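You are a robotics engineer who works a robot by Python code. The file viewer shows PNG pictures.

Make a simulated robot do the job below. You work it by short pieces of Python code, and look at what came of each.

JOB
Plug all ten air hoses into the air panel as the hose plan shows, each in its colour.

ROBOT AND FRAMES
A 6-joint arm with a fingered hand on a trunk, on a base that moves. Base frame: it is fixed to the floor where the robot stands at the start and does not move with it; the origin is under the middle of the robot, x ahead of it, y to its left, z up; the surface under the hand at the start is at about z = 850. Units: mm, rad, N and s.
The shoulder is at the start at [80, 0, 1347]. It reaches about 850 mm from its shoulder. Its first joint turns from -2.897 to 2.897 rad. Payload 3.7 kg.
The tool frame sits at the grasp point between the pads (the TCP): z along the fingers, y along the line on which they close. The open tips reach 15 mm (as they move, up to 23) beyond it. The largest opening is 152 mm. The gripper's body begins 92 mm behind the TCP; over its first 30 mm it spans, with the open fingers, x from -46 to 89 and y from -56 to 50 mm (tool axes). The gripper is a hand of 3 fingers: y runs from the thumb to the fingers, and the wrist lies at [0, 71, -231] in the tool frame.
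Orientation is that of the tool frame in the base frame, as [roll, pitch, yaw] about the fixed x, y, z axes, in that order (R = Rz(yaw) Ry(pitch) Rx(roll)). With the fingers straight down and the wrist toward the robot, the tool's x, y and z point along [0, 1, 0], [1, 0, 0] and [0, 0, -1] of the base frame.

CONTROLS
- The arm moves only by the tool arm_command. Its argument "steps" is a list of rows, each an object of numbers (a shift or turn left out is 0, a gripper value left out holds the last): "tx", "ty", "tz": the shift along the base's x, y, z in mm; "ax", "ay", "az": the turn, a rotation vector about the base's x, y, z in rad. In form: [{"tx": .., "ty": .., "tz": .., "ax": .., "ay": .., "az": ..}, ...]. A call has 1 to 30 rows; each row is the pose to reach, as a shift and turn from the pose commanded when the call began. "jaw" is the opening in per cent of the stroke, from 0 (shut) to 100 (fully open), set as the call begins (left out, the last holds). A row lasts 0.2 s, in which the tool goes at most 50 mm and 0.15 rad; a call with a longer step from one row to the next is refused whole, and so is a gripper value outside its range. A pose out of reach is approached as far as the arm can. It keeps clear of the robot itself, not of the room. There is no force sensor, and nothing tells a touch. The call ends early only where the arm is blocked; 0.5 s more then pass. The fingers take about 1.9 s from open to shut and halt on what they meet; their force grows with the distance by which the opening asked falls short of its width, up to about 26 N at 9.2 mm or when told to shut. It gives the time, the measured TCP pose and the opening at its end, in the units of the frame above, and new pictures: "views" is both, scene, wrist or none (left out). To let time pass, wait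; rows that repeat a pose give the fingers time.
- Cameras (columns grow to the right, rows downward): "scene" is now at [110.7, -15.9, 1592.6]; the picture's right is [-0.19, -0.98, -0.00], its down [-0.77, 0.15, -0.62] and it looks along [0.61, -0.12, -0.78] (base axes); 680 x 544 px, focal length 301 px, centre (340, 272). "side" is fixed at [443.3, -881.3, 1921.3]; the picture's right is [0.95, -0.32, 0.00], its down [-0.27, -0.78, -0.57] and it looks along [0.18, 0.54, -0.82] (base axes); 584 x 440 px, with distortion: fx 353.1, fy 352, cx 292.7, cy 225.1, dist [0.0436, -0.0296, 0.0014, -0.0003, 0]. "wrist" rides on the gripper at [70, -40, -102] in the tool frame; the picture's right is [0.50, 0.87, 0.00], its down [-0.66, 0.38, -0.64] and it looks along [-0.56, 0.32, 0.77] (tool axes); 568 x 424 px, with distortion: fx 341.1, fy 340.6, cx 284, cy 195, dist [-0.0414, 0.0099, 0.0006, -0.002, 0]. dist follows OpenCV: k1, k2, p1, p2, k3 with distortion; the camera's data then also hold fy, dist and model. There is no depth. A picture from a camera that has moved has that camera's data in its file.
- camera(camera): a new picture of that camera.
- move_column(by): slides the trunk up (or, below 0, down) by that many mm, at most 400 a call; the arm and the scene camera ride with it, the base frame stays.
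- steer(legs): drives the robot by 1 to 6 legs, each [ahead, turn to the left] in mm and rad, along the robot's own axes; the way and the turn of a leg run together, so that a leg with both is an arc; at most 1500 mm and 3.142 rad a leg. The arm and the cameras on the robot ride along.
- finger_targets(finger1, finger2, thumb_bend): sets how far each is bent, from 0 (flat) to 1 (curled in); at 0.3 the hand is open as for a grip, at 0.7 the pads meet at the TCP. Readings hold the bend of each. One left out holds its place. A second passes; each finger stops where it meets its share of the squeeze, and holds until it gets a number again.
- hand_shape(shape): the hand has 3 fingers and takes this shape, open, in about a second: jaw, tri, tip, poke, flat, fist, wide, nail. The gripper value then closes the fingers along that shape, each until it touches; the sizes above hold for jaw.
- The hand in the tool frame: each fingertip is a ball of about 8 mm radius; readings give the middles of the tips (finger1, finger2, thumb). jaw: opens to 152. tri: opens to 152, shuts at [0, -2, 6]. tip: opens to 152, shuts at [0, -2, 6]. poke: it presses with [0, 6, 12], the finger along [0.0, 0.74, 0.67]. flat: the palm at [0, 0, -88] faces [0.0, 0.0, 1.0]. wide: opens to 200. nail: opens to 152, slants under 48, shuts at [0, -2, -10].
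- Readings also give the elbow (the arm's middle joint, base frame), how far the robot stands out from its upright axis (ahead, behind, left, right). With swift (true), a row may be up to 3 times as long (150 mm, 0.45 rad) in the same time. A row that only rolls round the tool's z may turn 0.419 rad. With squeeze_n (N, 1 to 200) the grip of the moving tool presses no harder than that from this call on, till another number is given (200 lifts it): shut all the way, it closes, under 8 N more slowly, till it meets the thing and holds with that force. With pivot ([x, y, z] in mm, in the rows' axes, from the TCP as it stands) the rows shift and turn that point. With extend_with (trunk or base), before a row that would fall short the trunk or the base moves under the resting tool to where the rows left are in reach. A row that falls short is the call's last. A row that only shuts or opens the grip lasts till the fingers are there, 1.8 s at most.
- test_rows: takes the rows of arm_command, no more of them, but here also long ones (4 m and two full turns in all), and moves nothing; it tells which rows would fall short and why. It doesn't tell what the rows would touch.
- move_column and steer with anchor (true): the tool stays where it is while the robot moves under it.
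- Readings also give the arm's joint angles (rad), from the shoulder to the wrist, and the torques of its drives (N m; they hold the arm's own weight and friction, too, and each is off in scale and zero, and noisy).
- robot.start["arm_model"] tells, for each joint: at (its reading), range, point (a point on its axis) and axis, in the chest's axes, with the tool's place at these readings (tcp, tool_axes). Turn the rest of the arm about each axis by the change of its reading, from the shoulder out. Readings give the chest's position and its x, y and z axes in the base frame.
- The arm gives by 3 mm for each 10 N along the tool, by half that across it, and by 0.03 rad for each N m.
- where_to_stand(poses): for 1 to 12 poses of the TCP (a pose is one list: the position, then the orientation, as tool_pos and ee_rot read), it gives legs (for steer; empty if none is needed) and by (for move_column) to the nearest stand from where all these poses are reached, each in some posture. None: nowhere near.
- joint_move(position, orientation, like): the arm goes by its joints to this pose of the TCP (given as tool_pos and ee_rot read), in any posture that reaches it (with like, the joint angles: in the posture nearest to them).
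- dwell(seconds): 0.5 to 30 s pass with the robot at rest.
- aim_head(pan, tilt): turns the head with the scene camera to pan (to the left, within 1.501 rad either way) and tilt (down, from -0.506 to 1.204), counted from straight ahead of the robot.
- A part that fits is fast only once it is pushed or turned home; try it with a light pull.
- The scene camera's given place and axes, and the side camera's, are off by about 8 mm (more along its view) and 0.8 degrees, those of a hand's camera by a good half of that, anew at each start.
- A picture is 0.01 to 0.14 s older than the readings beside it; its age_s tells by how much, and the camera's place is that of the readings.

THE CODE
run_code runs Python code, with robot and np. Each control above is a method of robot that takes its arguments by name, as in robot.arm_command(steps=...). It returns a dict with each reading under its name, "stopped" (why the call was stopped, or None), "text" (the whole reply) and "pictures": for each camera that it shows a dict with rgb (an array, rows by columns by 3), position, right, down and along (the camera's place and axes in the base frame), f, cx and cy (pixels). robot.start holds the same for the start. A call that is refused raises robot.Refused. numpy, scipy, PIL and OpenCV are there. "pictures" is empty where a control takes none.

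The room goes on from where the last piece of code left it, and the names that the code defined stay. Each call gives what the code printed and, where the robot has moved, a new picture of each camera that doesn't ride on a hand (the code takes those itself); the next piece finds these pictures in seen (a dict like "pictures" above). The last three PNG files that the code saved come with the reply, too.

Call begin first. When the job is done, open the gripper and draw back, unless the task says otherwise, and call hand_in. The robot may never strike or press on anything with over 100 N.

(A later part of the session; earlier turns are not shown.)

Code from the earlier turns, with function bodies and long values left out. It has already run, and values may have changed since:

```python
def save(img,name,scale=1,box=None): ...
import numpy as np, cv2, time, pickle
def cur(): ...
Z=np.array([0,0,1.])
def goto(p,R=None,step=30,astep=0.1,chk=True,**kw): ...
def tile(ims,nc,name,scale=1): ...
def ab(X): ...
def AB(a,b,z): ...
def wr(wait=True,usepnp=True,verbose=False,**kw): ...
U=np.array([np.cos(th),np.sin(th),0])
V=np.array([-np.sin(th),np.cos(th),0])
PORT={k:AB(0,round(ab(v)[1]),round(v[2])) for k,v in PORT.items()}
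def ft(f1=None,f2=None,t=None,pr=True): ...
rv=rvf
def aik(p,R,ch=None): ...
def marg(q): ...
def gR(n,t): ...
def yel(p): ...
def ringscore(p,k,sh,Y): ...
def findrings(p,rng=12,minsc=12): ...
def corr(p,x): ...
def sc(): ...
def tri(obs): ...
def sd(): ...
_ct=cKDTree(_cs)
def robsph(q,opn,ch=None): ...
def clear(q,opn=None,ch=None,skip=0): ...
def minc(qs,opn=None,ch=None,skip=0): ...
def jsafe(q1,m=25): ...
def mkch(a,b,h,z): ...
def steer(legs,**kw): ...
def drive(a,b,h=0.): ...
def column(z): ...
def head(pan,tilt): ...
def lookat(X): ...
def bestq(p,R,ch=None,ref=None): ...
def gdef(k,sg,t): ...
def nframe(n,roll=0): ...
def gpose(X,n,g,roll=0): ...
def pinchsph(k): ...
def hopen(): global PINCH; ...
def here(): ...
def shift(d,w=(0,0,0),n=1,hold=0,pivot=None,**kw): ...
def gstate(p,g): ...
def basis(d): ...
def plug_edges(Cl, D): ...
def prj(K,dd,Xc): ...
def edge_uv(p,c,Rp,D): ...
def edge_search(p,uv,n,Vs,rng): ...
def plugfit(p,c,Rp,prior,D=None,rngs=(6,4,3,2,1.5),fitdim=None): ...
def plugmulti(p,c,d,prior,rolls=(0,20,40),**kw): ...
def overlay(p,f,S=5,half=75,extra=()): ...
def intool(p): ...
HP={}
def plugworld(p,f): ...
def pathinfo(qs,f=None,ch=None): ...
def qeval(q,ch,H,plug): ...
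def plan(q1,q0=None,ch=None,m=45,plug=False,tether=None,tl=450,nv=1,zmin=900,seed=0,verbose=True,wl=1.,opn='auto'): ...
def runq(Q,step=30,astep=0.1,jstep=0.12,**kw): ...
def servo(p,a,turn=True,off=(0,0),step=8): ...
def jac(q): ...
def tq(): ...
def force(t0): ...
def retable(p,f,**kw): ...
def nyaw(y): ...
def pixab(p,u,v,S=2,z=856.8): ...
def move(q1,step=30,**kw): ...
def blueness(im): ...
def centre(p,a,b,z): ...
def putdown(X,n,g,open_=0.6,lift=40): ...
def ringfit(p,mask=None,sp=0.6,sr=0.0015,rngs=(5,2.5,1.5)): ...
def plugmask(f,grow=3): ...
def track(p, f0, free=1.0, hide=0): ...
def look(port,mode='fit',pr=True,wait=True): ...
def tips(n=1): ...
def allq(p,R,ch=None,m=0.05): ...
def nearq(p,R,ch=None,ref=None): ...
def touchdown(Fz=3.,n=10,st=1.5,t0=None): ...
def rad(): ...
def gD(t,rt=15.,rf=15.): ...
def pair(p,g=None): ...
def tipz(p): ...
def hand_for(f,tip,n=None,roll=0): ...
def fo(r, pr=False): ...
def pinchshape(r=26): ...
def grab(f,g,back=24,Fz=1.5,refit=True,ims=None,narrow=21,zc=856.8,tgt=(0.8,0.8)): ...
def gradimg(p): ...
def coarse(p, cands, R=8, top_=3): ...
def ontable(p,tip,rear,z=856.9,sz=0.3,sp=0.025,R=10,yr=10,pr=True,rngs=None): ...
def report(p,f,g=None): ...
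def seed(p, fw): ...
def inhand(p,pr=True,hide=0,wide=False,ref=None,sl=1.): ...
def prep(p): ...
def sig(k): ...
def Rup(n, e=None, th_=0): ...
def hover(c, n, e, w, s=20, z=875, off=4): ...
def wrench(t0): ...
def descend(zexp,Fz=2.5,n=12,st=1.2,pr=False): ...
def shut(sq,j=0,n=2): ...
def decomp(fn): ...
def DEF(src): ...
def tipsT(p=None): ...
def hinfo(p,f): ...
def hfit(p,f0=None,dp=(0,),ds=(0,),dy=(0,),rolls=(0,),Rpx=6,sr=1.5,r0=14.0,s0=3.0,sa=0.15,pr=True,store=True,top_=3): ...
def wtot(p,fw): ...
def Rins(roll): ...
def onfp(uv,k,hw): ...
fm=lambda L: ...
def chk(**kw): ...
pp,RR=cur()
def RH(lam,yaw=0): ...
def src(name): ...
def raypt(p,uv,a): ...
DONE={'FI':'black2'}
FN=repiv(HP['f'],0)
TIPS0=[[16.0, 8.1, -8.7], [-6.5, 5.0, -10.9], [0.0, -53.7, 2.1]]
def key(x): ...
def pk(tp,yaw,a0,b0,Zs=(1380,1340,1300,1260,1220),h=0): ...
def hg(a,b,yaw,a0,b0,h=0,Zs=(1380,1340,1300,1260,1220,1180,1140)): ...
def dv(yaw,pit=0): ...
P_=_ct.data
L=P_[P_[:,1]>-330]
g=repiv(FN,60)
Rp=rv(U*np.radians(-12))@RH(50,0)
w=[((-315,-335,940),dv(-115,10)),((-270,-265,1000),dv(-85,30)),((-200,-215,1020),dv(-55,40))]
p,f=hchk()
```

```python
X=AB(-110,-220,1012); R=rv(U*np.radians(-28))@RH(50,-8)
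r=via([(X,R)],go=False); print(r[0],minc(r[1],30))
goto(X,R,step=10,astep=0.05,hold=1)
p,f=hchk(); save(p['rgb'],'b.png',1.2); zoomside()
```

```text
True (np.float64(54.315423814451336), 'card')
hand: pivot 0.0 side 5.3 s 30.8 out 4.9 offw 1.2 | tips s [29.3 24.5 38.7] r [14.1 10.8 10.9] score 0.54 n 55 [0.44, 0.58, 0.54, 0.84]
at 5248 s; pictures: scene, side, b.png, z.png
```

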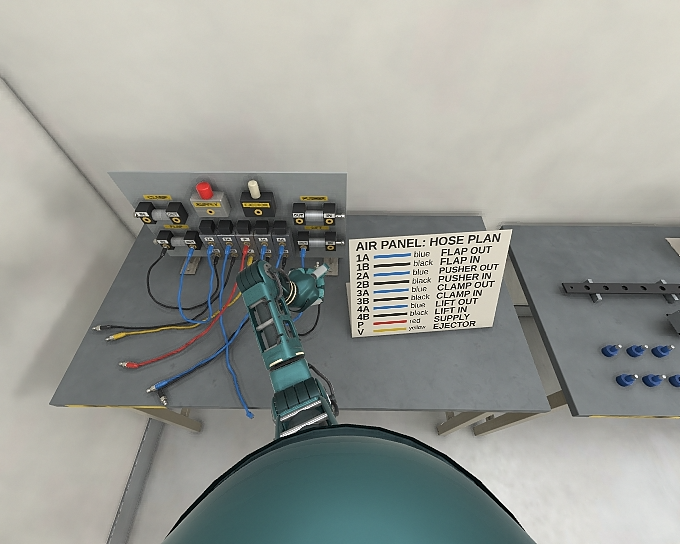

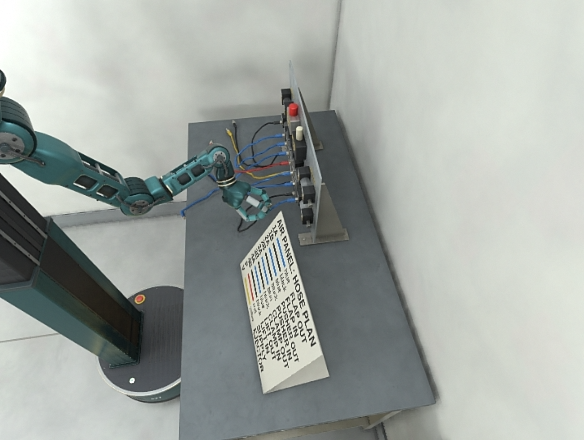

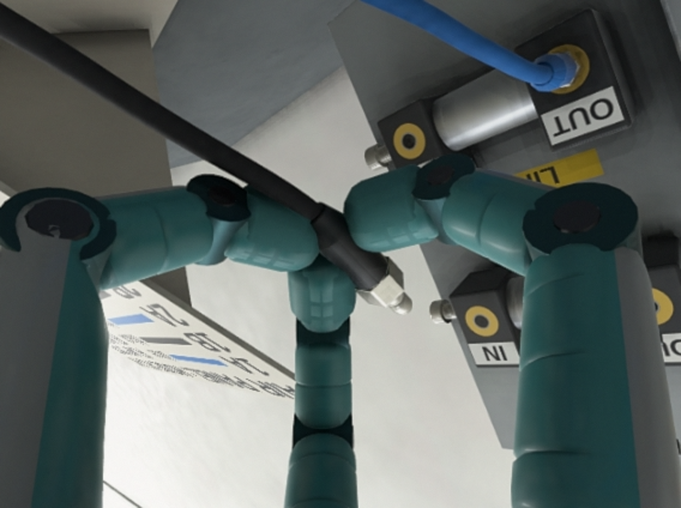

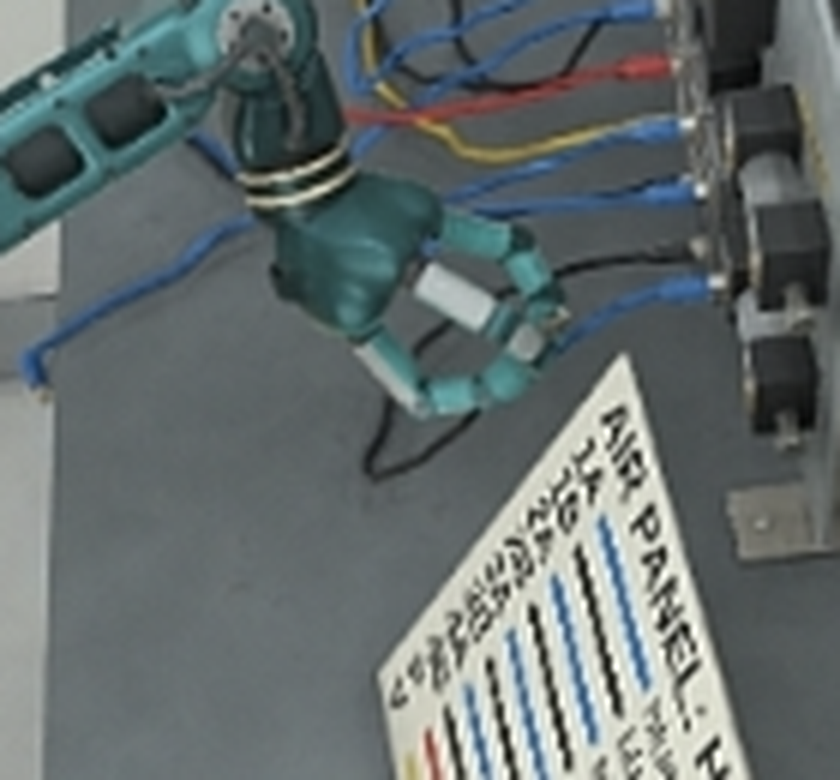

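```python
p,f=topinch(t=0.42); HP['f']=f
save(p['rgb'],'b.png',1.2)
E=plan_entry('LI',roll=-22,lam0=42,lam1=60)
for ty in (-54,-70):
    T=tipsT(); T[2]=(0,ty,4)
    print(ty,[fingcard(E[k][0]-d*U,E[k][1],T) for k,d in (('ent',0),('ent',22),('fin',0),('fin',27),('fin',45))])
```

```text
opening 9.1 [[15.9, 9.1, -8.8], [-7.4, 3.7, -11.7], [-0.1, -8.6, -14.0]]
{'thumb_bend': 0.42} bend [0.71, 0.75, 0.37] tips [[15.3, 8.3, -9.0], [-7.8, 5.6, -11.4], [-0.8, -55.7, 1.1]] open 50.3
pinch: phi 2.6 side -10.4 s 22.9 out 1.7 ox -1.4 gap 23.4 score 0.57
ent yaw 6.0 handa -4.3 plugs (np.float64(6.1), 'LO', 'f0.2') qm 0.22 {'card': 10}
fin yaw 3.0 handa -9.2 plugs (np.float64(11.1), 'LO', 'f0.2') qm 0.44 {'card': 7}
-54 [(12, 'f2.0'), (9, 'f1.2'), (6, 'f2.0'), (6, 'f1.2'), (7, 'f1.2')]
-70 [(18, 'f1.2'), (9, 'f1.2'), (1, 'f2.0'), (6, 'f1.2'), (7, 'f1.2')]
at 5251 s; pictures: scene, side, b.png
```

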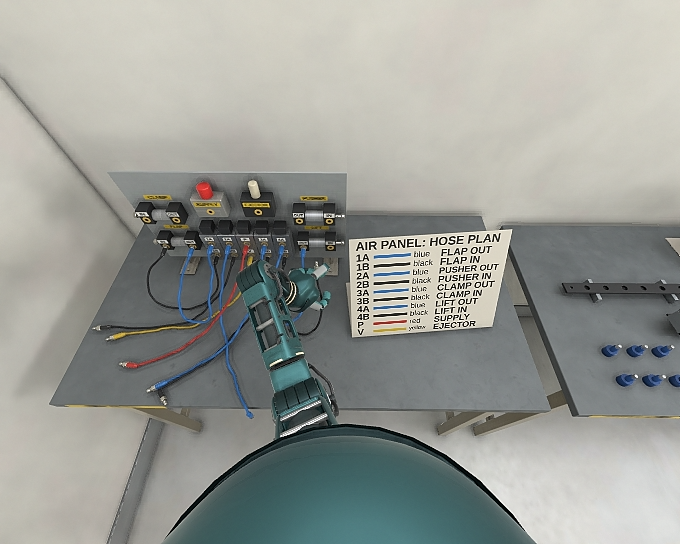

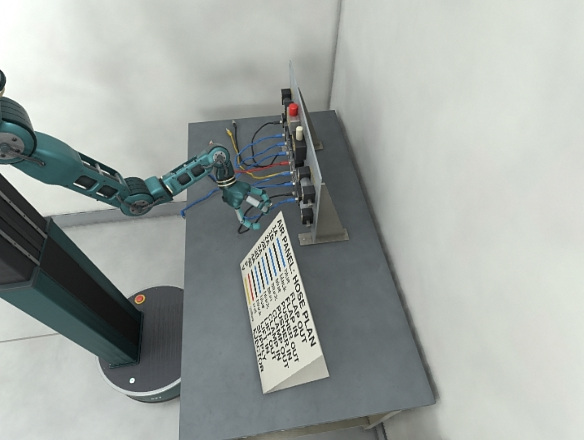

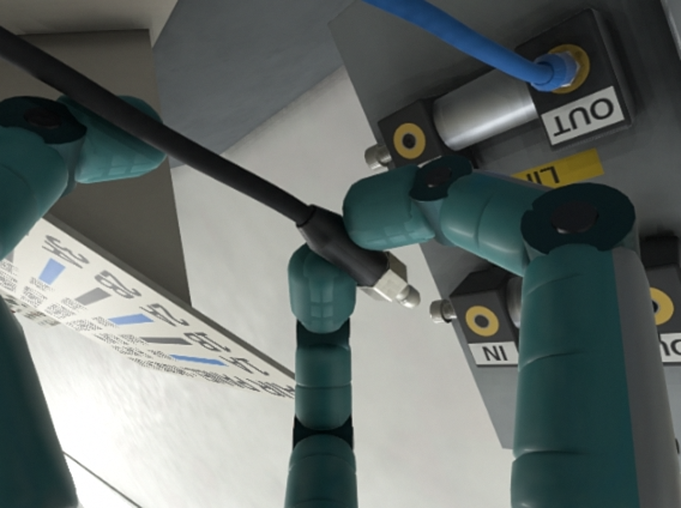

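```python
ft(t=0.38,pr=False)
ok=insert('LI',-24,pinch=False); print(ok)
```

```text
pinch: phi 2.2 side -12.0 s 23.7 out 2.3 ox -0.9 gap 21.7 score 0.60
ent yaw 8.0 handa -3.5 plugs (np.float64(8.7), 'LO', 'f0.2') qm 0.22 {'card': 7}
fin yaw 3.0 handa -10.1 plugs (np.float64(13.2), 'LO', 'f0.2') qm 0.45 {'card': 6}
  ball [-9.2  0.6  0.1] yaw 10.1 pitch 37.6 phi 2.1 score 0.81 rings 40
  ball [-5.1  0.6 -0.3] yaw 10.0 pitch 37.8 phi 1.9 score 0.85 rings 36
  ball [-5.3 -0.3 -0.6] yaw 10.1 pitch 37.6 phi 2.1 score 0.84 rings 40
  feed [-2.4 -0.2  0.3] F [-0.1  0.   0.1] phi 2.4 sd -11.2
  feed [-1.1 -0.3  0.1] F [-0.1 -0.   0.1] phi 2.4 sd -11.4
  feed [ 0.5 -0.4 -0.5] F [-0.2  0.   0.5] phi 2.5 sd -11.4
  feed [ 1.6 -0.5 -0.4] F [-0.1 -0.1  0.1] phi 2.3 sd -11.8
  feed [ 2.4 -0.7  0. ] F [ 0.   0.1 -0. ] phi 2.7 sd -12.6
  feed [ 2.6 -0.9  0.1] F [2.4 0.8 1.9] phi 2.2 sd -12.6
  feed [ 2.7 -1.   0.1] F [3.7 0.7 3.1] phi 1.7 sd -12.6
in True
  arc [-23.6  -5.6 -18.9] |30.8| th 44 F [3.8 1.1 4.5] Fa 5.9 Fp 0.8 gap 21.7
  arc [-24.9  -5.1 -17.1] |30.7| th 40 F [2.9 1.1 3.5] Fa 4.6 Fp 0.9 gap 21.7
  arc [-25.4  -4.7 -14.2] |29.5| th 35 F [1.4 1.  3.6] Fa 3.3 Fp 2.2 gap 21.7
  arc [-27.2  -4.4 -11.9] |30.0| th 30 F [3.1 1.2 2.7] Fa 4.1 Fp 1.0 gap 21.9
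  arc [-28.2  -3.9 -10.4] |30.3| th 27 F [4.3 1.4 3.9] Fa 5.7 Fp 1.7 gap 21.9
  arc [-28.9  -3.4  -7.9] |30.1| th 22 F [5.1 1.1 3. ] Fa 5.9 Fp 1.1 gap 21.9
  arc [-29.2  -2.8  -5.3] |29.8| th 17 F [3.4 1.1 2.7] Fa 4.1 Fp 1.8 gap 21.9
  arc [-29.1  -2.1  -3.4] |29.3| th 13 F [2.7 1.3 3.1] Fa 3.4 Fp 2.6 gap 21.9
  arc [-28.1  -1.9  -0.4] |28.2| th 9 F [3.8 1.  2.5] Fa 4.1 Fp 2.1 gap 22.7
  arc [-27.2  -1.4   0. ] |27.3| th 8 F [4.5 1.3 3.9] Fa 5.0 Fp 3.6 gap 22.7
pinch [-26.6  -1.1  -0.2] dep 10.2 F [6.3 0.6 1.8] gap 22.6
True
at 5286 s; pictures: scene, side, a.png, c.png, d.png
```

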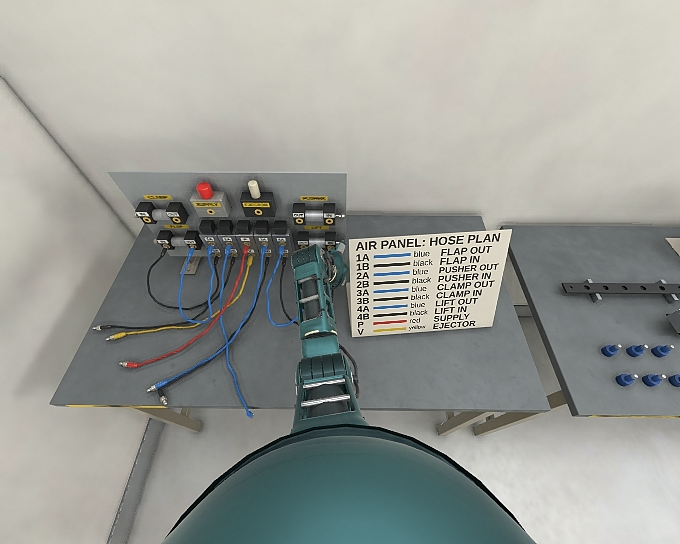

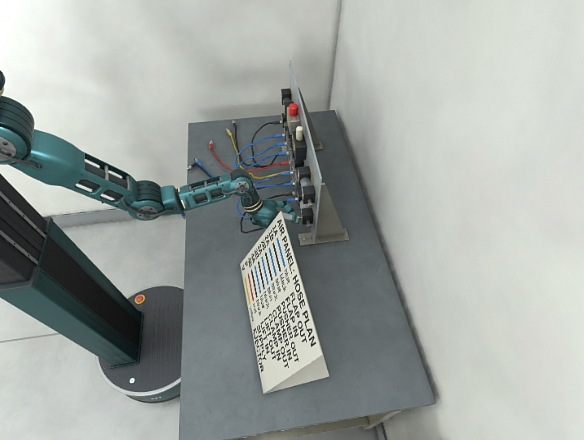

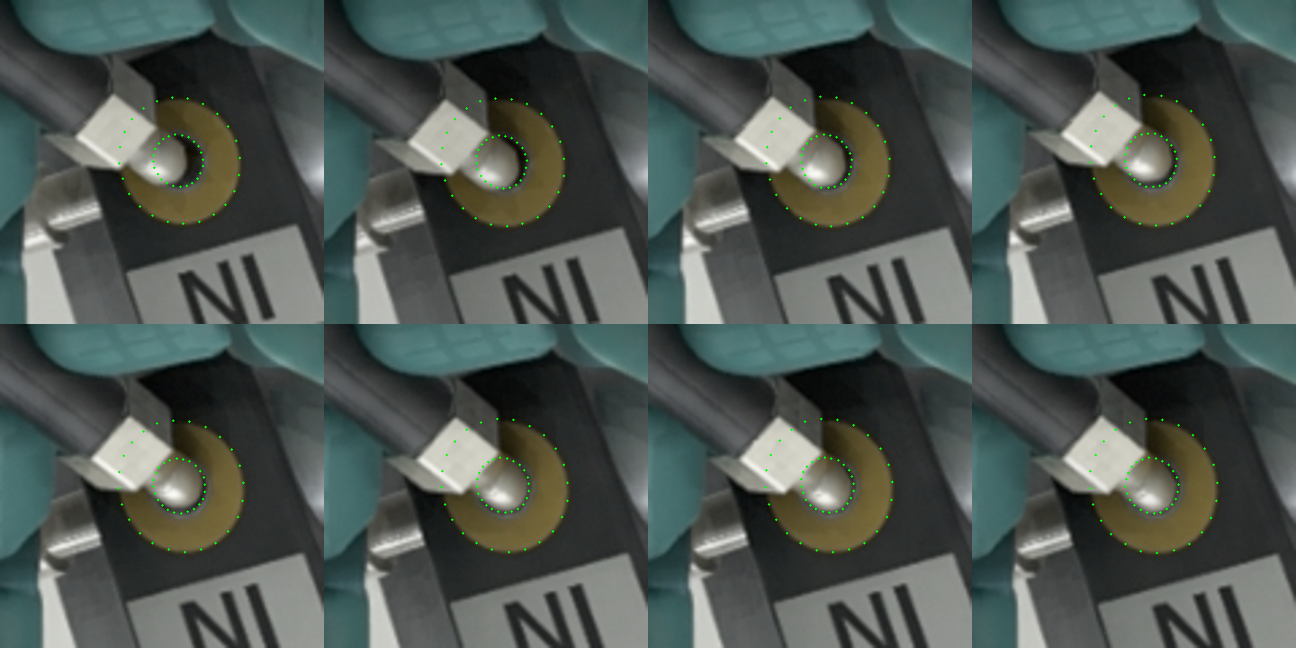

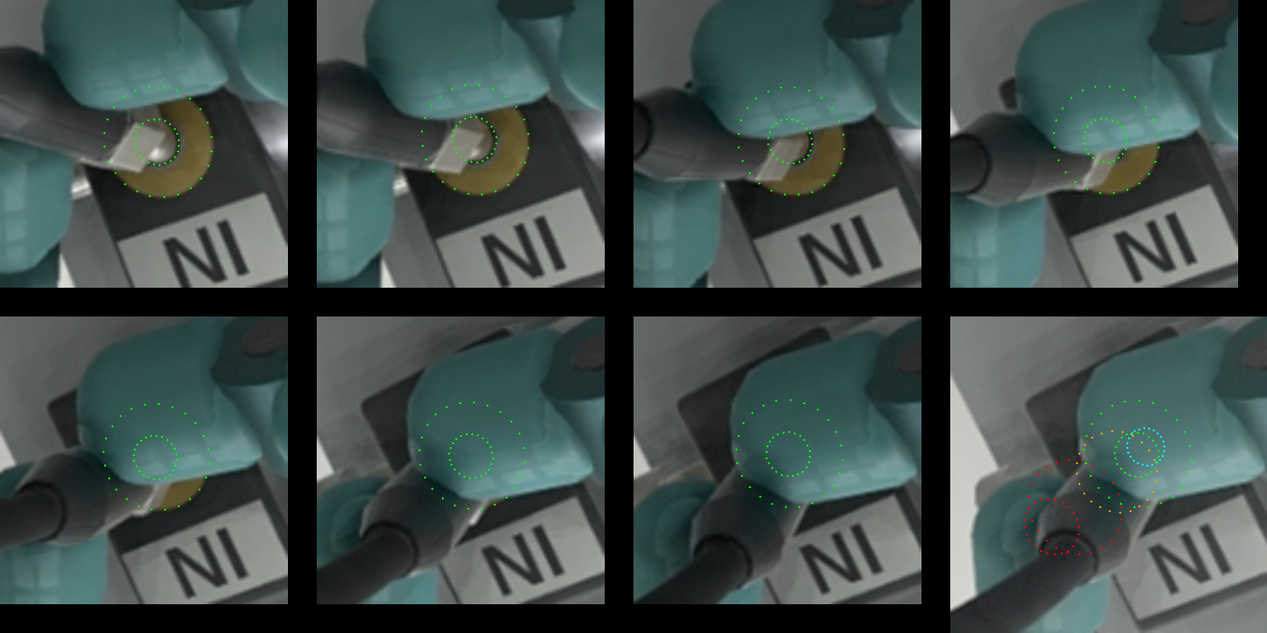

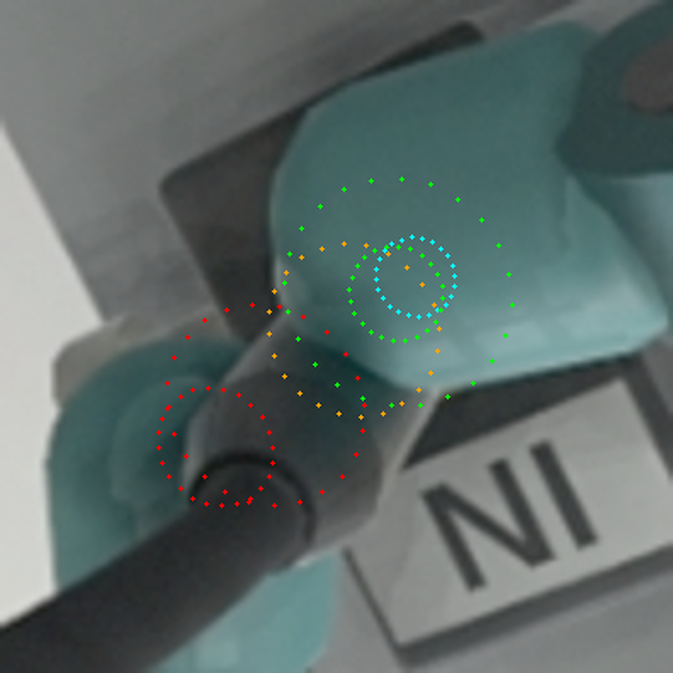

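```python
finish((-1.4,-2.2))
p=sd(); save(p['rgb'],'z.png',6,(220,170,340,290))
```

```text
pinch [-26.6  -1.1  -0.2] dep 10.3 F [5.9 0.5 2.3] gap 22.6
pinch [-25.5  -0.6  -1.7] dep 11.3 F [4.6 0.5 1.1] gap 21.6
pinch [-24.6  -1.   -2.4] dep 12.3 F [6.  0.3 1.6] gap 21.6
pinch [-23.   -1.3  -2.5] dep 13.9 F [6.7 0.2 2.2] gap 21.9
pinch [-21.9  -0.6  -2.8] dep 14.9 F [7.8 0.4 2.5] gap 21.1
pinch [-21.   -1.1  -3.1] dep 15.9 F [10.8 -0.4  2.6] gap 21.1
pinch [-19.9  -1.6  -3.9] dep 16.9 F [12.7 -0.2  3.9] gap 20.9
pinch [-19.6  -1.5  -3.7] dep 17.2 F [15.   0.6  5.5] gap 20.9
pinch [-19.5  -0.4  -3.8] dep 17.4 F [18.8  0.9  5.8] gap 22.5
pinch [-14.7  -0.9  -3.9] dep 22.1 F [15.9  0.1  6.6] gap 22.8
  click
handa 1.1
click 8
LI depth 11.8 yaw -5.2 pitch -2.0 score 0.54 n 62
at 5302 s; pictures: scene, side, b.png, a.png, z.png
```

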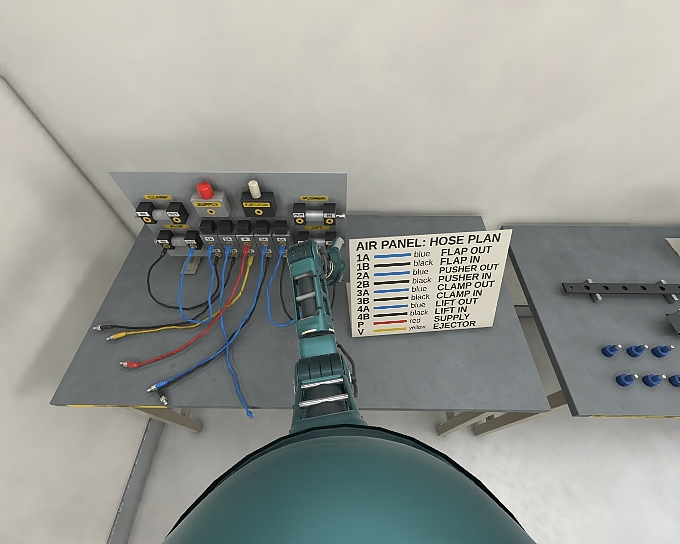

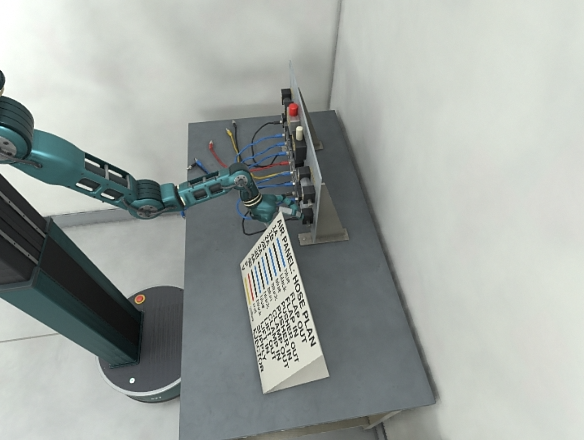

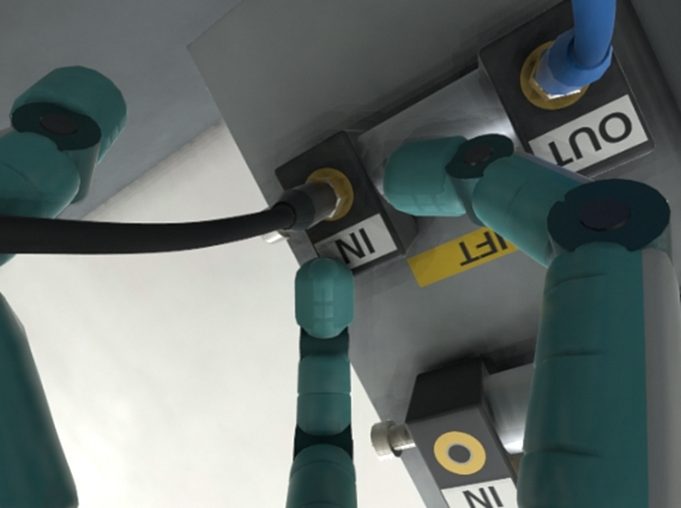

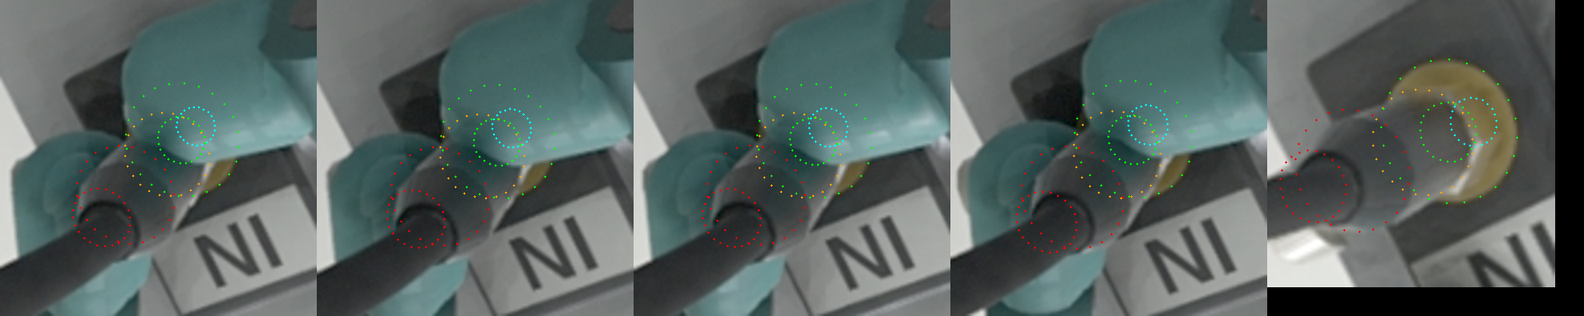

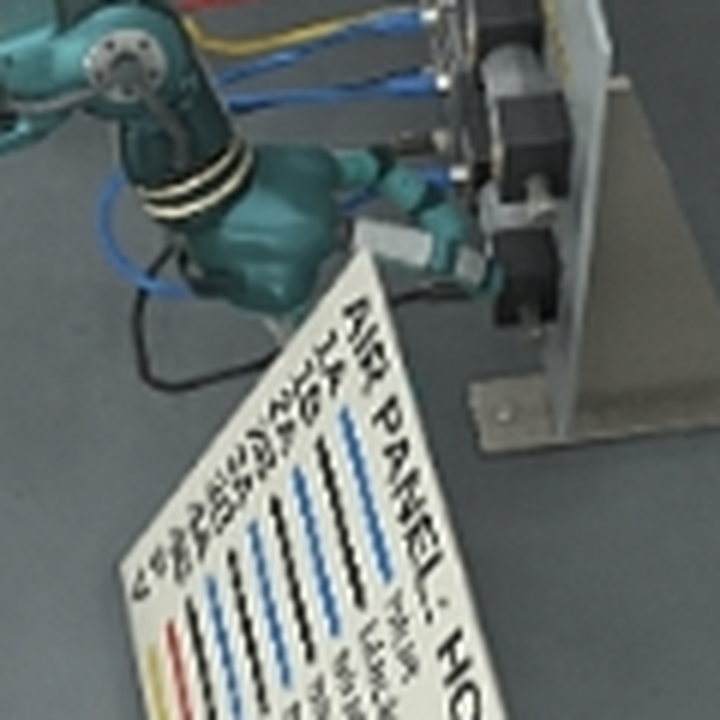

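```python
DONE['LI']=1
T=tipsT(); X,R=cur(); print(ab(X),[fingcard(X+d,R,T) for d in (0*Z,-12*U+25*Z+3*V,-20*U+60*Z+10*V,-30*U+100*Z+30*V)])
ims=[]
for d in (-12*U+25*Z+3*V,-8*U+35*Z+7*V):
    shift(d,n=4,hold=1); ims.append(wr(usepnp=False)['rgb'])
tile(ims,2,'a.png',1.0); zoomside()
```

```text
[ -22.461 -243.188 1002.7  ] [(9, 'f2.0'), (16, 'f2.0'), (23, 'f2.0'), (37, 'f2.1')]
at 5306 s; pictures: scene, side, a.png, z.png
```

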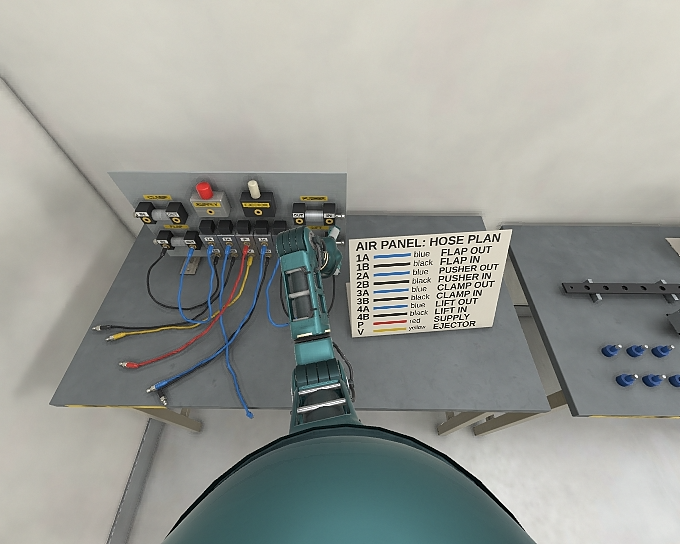

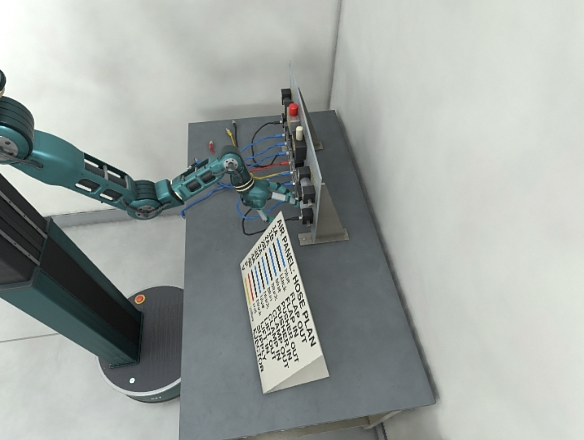

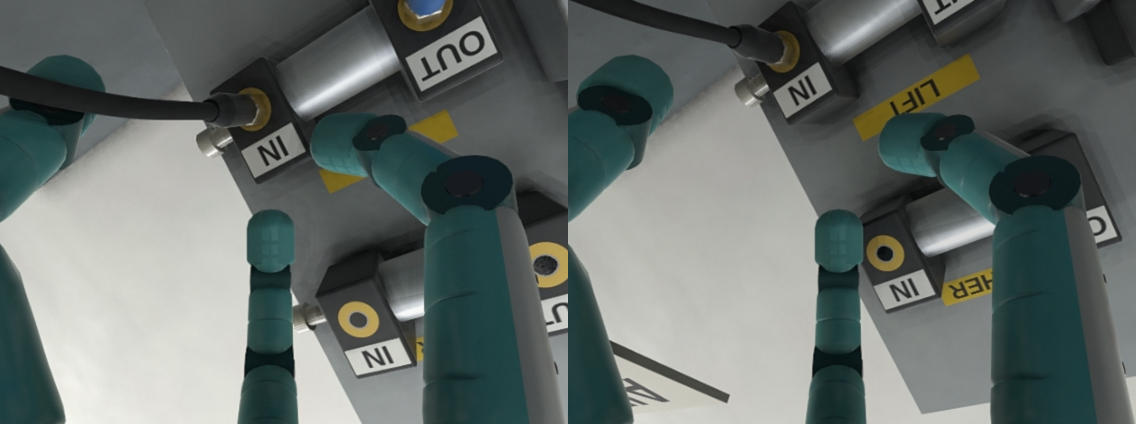

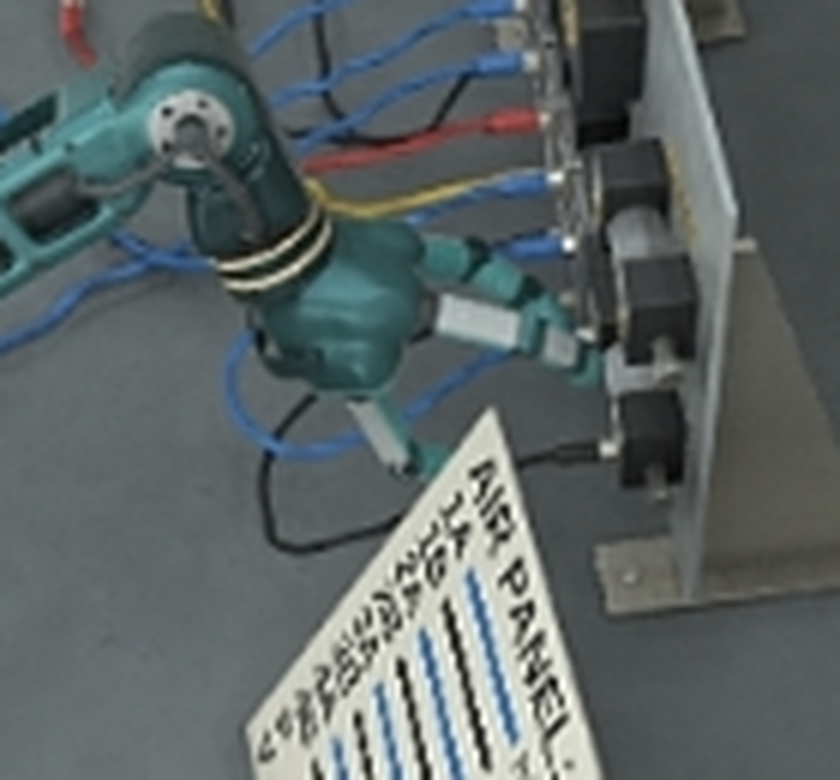

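```python
shift(-25*U+25*Z+35*V,n=4); shape('nail',24)
shift(-25*U+10*Z+25*V,n=3,hold=1)
p=steeplook('LI',['LI','LO','4B'],offs=[(-90,60,160),(-100,0,180),(-100,100,160),(-110,120,180)])
```

```text
(np.float64(0.2909722028366319), array([-0.028,  0.246,  1.687,  0.552, -1.153,  1.401]), (-90, 60, 160), 340, 0.35, 30, array([ -72., -239., 1039.]))
plan ok True min clr 27 len 93 zmax 1092
at 5323 s; pictures: scene, side, a.png, b.png
```

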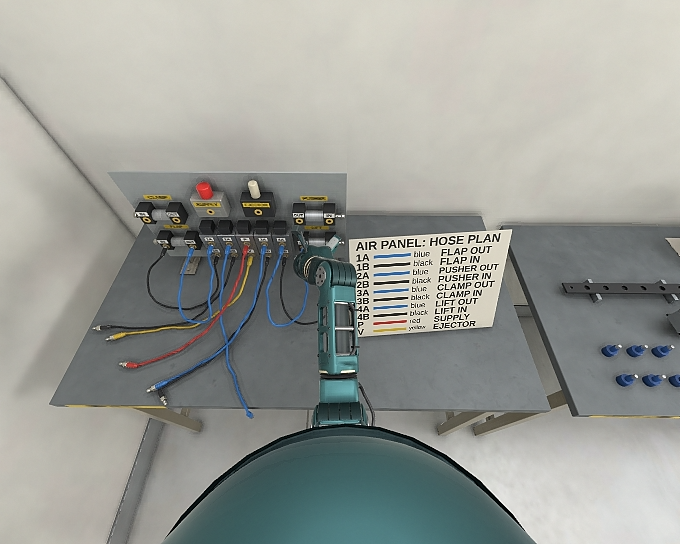

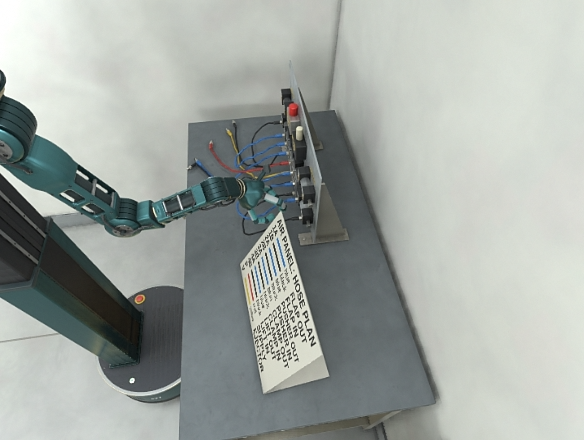

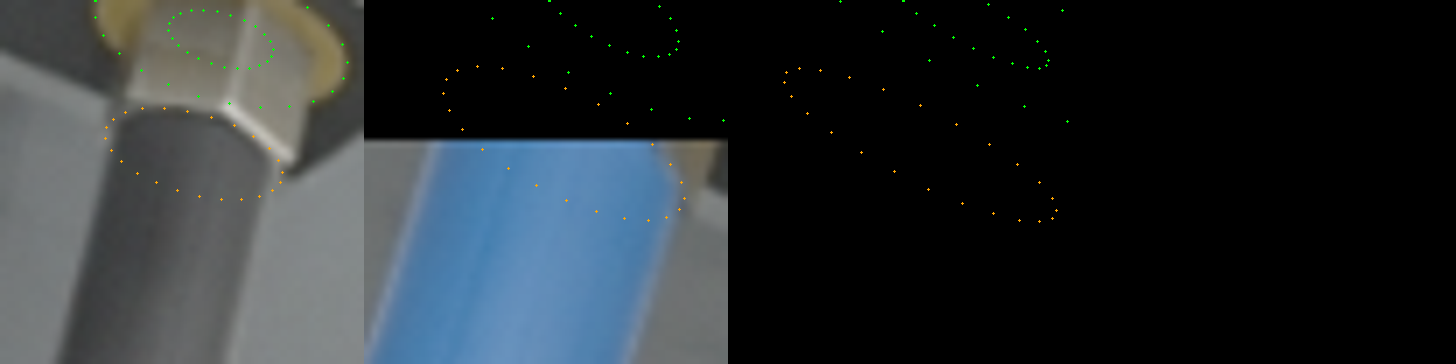

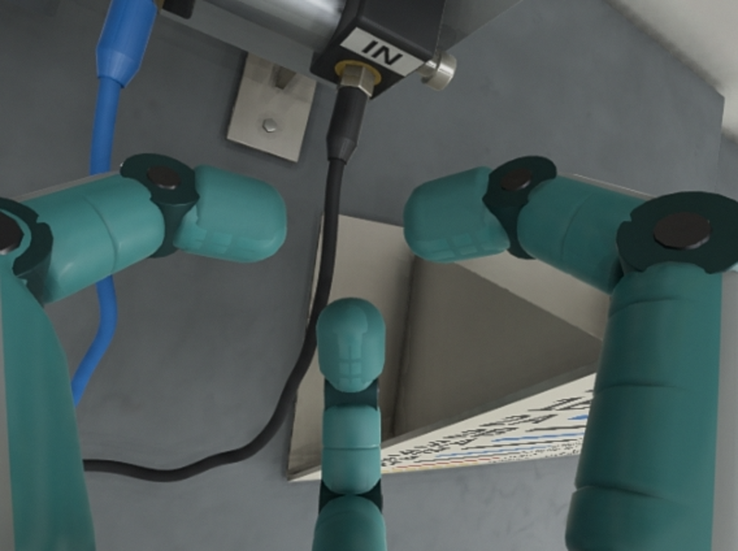

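```python
shift(-45*U+45*Z+40*V,n=4); shift(-50*U+20*V,n=3)
dn=list(DONE)
nomclr('SU',dn,rolls=(-39,-25,0,25,39)); nomclr('EJ',dn+['SU'],rolls=(-39,-25,0,25,39))
nomclr('CO',dn+['SU'],rolls=(-39,-25,0,25,39)); nomclr('CI',dn+['SU','CO'],rolls=(-39,-25,0,25,39))
nomclr('PO',dn+['EJ'],rolls=(-39,-25,0,25,39)); nomclr('PI',dn+['EJ','PO'],rolls=(-39,-25,0,25,39))
for port,bs in (('SU',(0,100,200)),('EJ',(-100,0,100)),('CO',(100,200)),('CI',(100,200)),('PO',(-288,-100,0)),('PI',(-288,-100))):
    for b0 in bs:
        print(port,b0,[(a0,[insmarg(port,ro,mkch(a0,b0,0,1467)) for ro in (-30,0,30)]) for a0 in (-740,-700,-660)])
gostand(-760,100,1467)
park(b=-200,a=-400,z=1100)
survey(b=150,w=720,a=-230,h=480,S=1.9)
```

```text
SU ['-39: 66(P f2.0)/77', '-25: 57(P f2.0)/69', '0: 43(2A f2.0)/55', '25: 49(1A f2.0)/59', '39: 52(1A f2.0)/62']
EJ ['-39: 56(SU f0.2)/44', '-25: 51(SU f0.2)/46', '0: 47(3A f2.0)/58', '25: 46(3A f2.0)/56', '39: 56(P f2.0)/62']
CO ['-39: 37(1A f2.0)/47', '-25: 30(1A f2.0)/41', '0: 28(FO f2.0)/36', '25: 25(SU body)/23', '39: 19(SU body)/21']
CI ['-39: 37(CO f1.1)/36', '-25: 34(CO f1.1)/48', '0: 17(CO f1.2)/30', '25: 9(CO f1.2)/6', '39: 5(CO f1.2)/-2']
PO ['-39: 42(EJ body)/34', '-25: 41(EJ f0.2)/28', '0: 28(LO f2.0)/35', '25: 33(LO f2.0)/39', '39: 30(4A f2.0)/41']
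PI ['-39: 13(PO f0.2)/1', '-25: 7(PO f0.2)/5', '0: 16(PO f0.2)/29', '25: 29(PO f0.1)/39', '39: 34(PO f0.1)/48']
SU 0 [(-740, [-1, -1, 0.06]), (-700, [-1, -1, -1]), (-660, [-1, -1, -1])]
SU 100 [(-740, [0.04, -1, -1]), (-700, [-1, -1, -1]), (-660, [-1, -1, -1])]
SU 200 [(-740, [0.12, -1, -1]), (-700, [-1, -1, -1]), (-660, [-1, -1, -1])]
EJ -100 [(-740, [-1, -1, 0.04]), (-700, [-1, -1, -1]), (-660, [-1, -1, -1])]
EJ 0 [(-740, [0.05, -1, -1]), (-700, [-1, -1, -1]), (-660, [-1, -1, -1])]
EJ 100 [(-740, [0.15, -1, -1]), (-700, [0.05, -1, -1]), (-660, [-1, -1, -1])]
CO 100 [(-740, [0.08, 0.05, 0.14]), (-700, [-1, -1, -1]), (-660, [-1, -1, -1])]
CO 200 [(-740, [0.12, 0.04, 0.1]), (-700, [-1, -1, -1]), (-660, [-1, -1, -1])]
CI 100 [(-740, [0.07, 0.09, 0.21]), (-700, [-1, -1, 0.11]), (-660, [-1, -1, -1])]
CI 200 [(-740, [0.09, 0.04, 0.13]), (-700, [-1, -1, -1]), (-660, [-1, -1, -1])]
PO -288 [(-740, [0.07, 0.08, 0.19]), (-700, [-1, -1, 0.08]), (-660, [-1, -1, -1])]
PO -100 [(-740, [0.13, 0.05, 0.09]), (-700, [-1, -1, -1]), (-660, [-1, -1, -1])]
PO 0 [(-740, [0.23, 0.11, -1]), (-700, [0.13, -1, -1]), (-660, [0.05, -1, -1])]
PI -288 [(-740, [0.09, 0.04, 0.13]), (-700, [-1, -1, -1]), (-660, [-1, -1, -1])]
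PI -100 [(-740, [0.21, 0.09, -1]), (-700, [0.1, -1, -1]), (-660, [-1, -1, -1])]
plan ok True min clr 112 len 134 zmax 1089 
base [-1091.05    -81.948     0.507  1465.7  ]
base [-763.67    99.667    0.006 1466.2  ]
plan ok True min clr 181 len 318 zmax 1095
at 5359 s; pictures: scene, side, s.png
```

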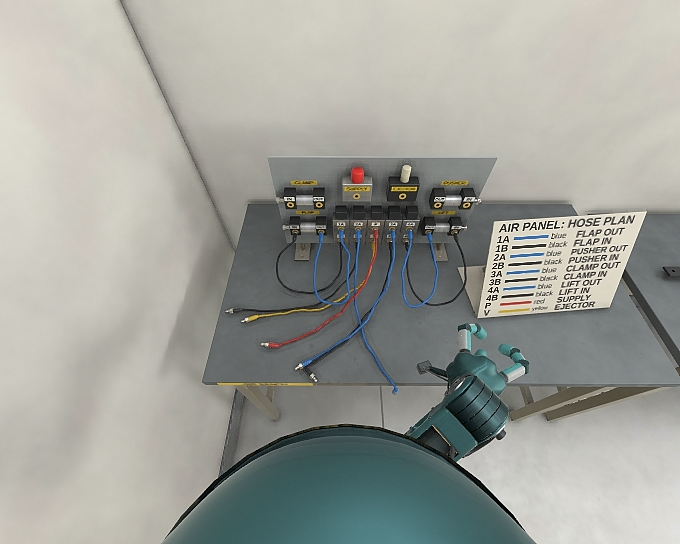

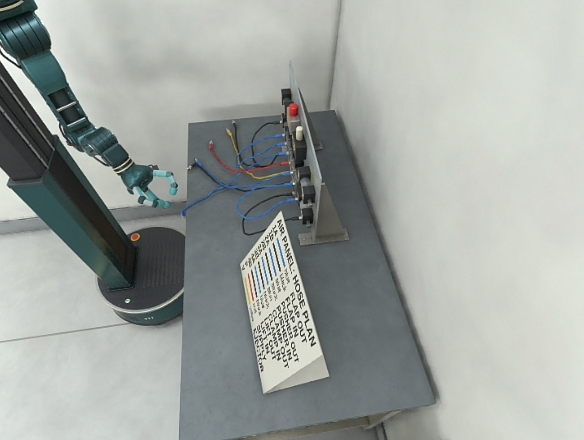

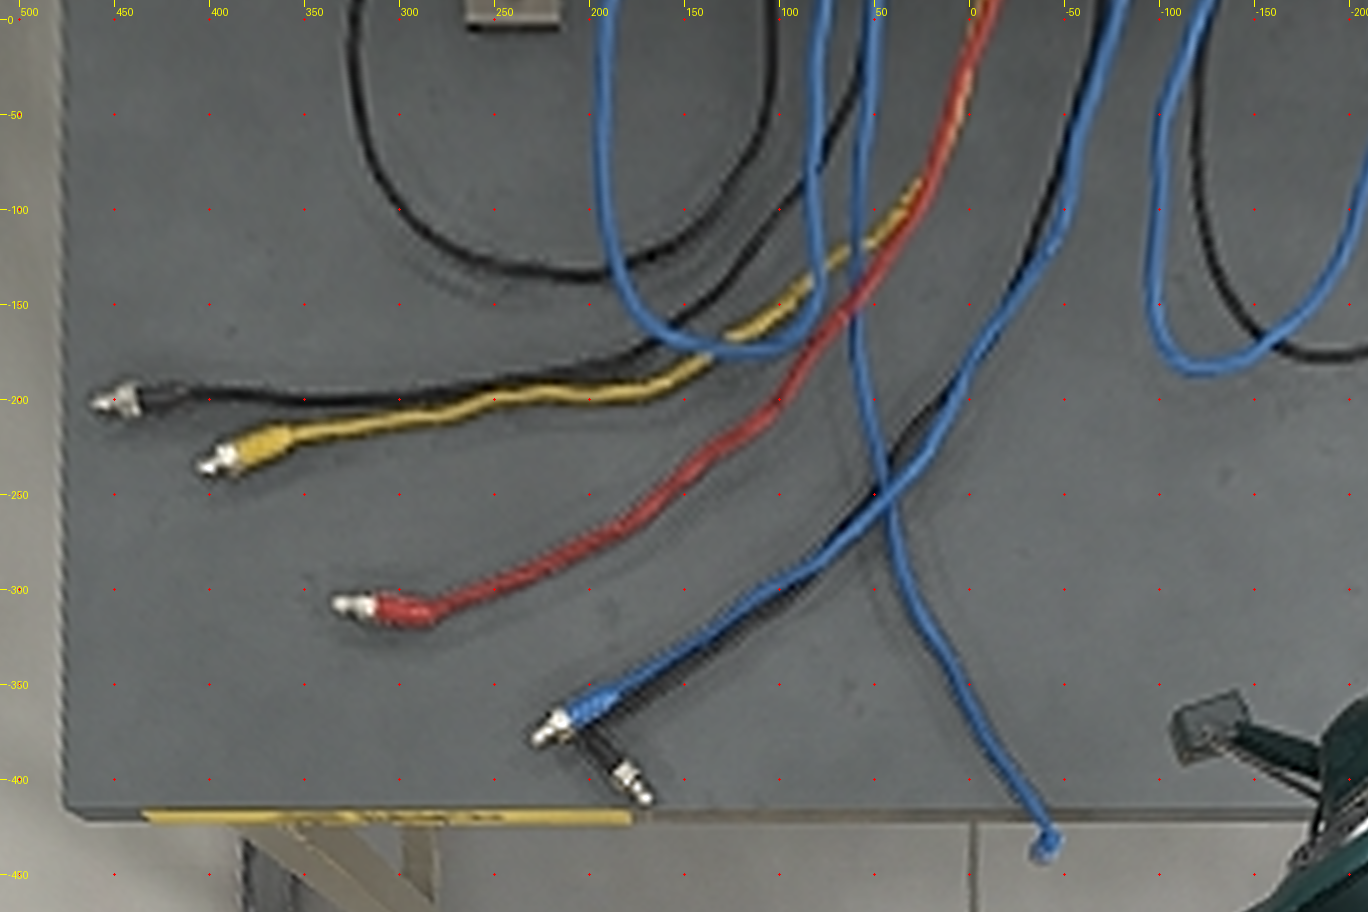

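```python
for port,bs in (('SU',(0,100,200)),('EJ',(0,100)),('CO',(100,200)),('CI',(100,200)),('PO',(-288,-100,100)),('PI',(-288,-100,100))):
    for b0 in bs:
        print(port,b0,[(a0,[insmarg(port,ro,mkch(a0,b0,0,1467)) for ro in (-30,0,30)]) for a0 in (-870,-830,-790)])
print('red'); picksearch((-307,335),(-312,286),As=(-820,-780,-740,-700),Bs=(100,200),Zs=(1467,),gs='A',top_=3); picksearch((-307,335),(-312,286),As=(-820,-780,-740,-700),Bs=(100,),Zs=(1467,),gs='B',top_=3)
print('yel'); picksearch((-238,407),(-220,360),As=(-780,-740,-700,-660,-620),Bs=(100,200),Zs=(1467,1420),gs='A',top_=3); picksearch((-238,407),(-220,360),As=(-780,-740,-700,-660,-620),Bs=(100,),Zs=(1467,1420),gs='B',top_=3)
```

```text
SU 0 [(-870, [-1, -1, -1]), (-830, [-1, -1, -1]), (-790, [-1, 0.09, 0.18])]
SU 100 [(-870, [-1, -1, -1]), (-830, [-1, -1, -1]), (-790, [0.17, 0.09, -1])]
SU 200 [(-870, [-1, -1, -1]), (-830, [-1, -1, -1]), (-790, [0.2, 0.11, -1])]
EJ 0 [(-870, [-1, -1, -1]), (-830, [-1, -1, -1]), (-790, [0.19, 0.09, -1])]
EJ 100 [(-870, [-1, -1, -1]), (-830, [-1, -1, -1]), (-790, [0.19, 0.03, -1])]
CO 100 [(-870, [-1, -1, -1]), (-830, [-1, -1, -1]), (-790, [-1, 0.17, 0.11])]
CO 200 [(-870, [-1, -1, -1]), (-830, [-1, -1, -1]), (-790, [0.1, 0.18, -1])]
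CI 100 [(-870, [-1, -1, -1]), (-830, [-1, -1, -1]), (-790, [-1, 0.03, 0.12])]
CI 200 [(-870, [-1, -1, -1]), (-830, [-1, -1, -1]), (-790, [-1, 0.18, 0.09])]
PO -288 [(-870, [-1, -1, -1]), (-830, [-1, -1, -1]), (-790, [-1, 0.09, 0.13])]
PO -100 [(-870, [-1, -1, -1]), (-830, [-1, -1, -1]), (-790, [0.13, 0.17, -1])]
PO 100 [(-870, [-1, -1, -1]), (-830, [-1, -1, -1]), (-790, [-1, -1, -1])]
PI -288 [(-870, [-1, -1, -1]), (-830, [-1, -1, -1]), (-790, [-1, 0.18, 0.09])]
PI -100 [(-870, [-1, -1, -1]), (-830, [-1, -1, -1]), (-790, [0.13, -1, -1])]
PI 100 [(-870, [-1, -1, -1]), (-830, [-1, -1, -1]), (-790, [-1, -1, -1])]
red
none
(40.0, 'B', -700, 100, 0, 1467, 0.23, 'wallL', 191)
(40.0, 'B', -740, 100, 0, 1467, 0.29, 'wallL', 191)
(32.3, 'B', -780, 100, 0, 1467, 0.12, 'wallL', 191)
yel
(27.3, 'A', -660, 200, 0, 1467, 0.07, 'wallL', 112)
(40.0, 'B', -620, 100, 0, 1467, 0.31, 'wallL', 134)
(40.0, 'B', -620, 100, 0, 1420, 0.34, 'wallL', 134)
(40.0, 'B', -660, 100, 0, 1420, 0.36, 'wallL', 134)
at 5359 s; pictures: none, as the robot has not moved
```

```python
toa(-735,False)
tip=(-307,335); rear=(-312,286)
p,fw=gohover(tip,rear,'B'); i0=p['rgb']
assert fw['score']>0.45
DEF('''
def pins(p=None):
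    f=HP['f']; T=tipsT(p) if p is not None else tipsT(); s=float(np.mean([(f['c']-T[k])@f['d'] for k in (0,1)])); print('pinch s %.1f'%s); return s
''')
p,f=dopick(fw,s=24); HP['f']=f; pins(p)
tile([i0,p['rgb']],2,'b.png',1.1)
```

```text
plan ok True min clr 42 len 535 zmax 1094 
table plug c [-310.7  320.5  857.2] yaw 83.3 pitch 2.2 score 0.68 n 63 [0.89, 0.81, 0.54, 0.56]
touch at cmd z 847.3 [-0.   0.6 -3.6]
tcp z 847.7
opening 17.0 [[17.4, 9.0, -9.3], [-14.8, 8.6, -10.4], [-0.3, -14.1, -10.0]]
opening 11.9 [[16.3, 9.4, -10.2], [-9.6, 5.5, -12.6], [-0.5, -11.2, -11.3]]
opening 8.8 [[16.3, 9.4, -10.2], [-5.9, 3.8, -11.6], [0.4, -8.3, -12.3]]
hand: pivot -2.2 side 5.9 s 26.9 out 2.1 offw 3.2 | tips s [25.  21.  34.6] r [11.6 11.2 10.7] score 0.79 n 52 [0.81, 0.81, 0.66, 0.9]
pinch s 23.0
at 5380 s; pictures: scene, side, b.png
```

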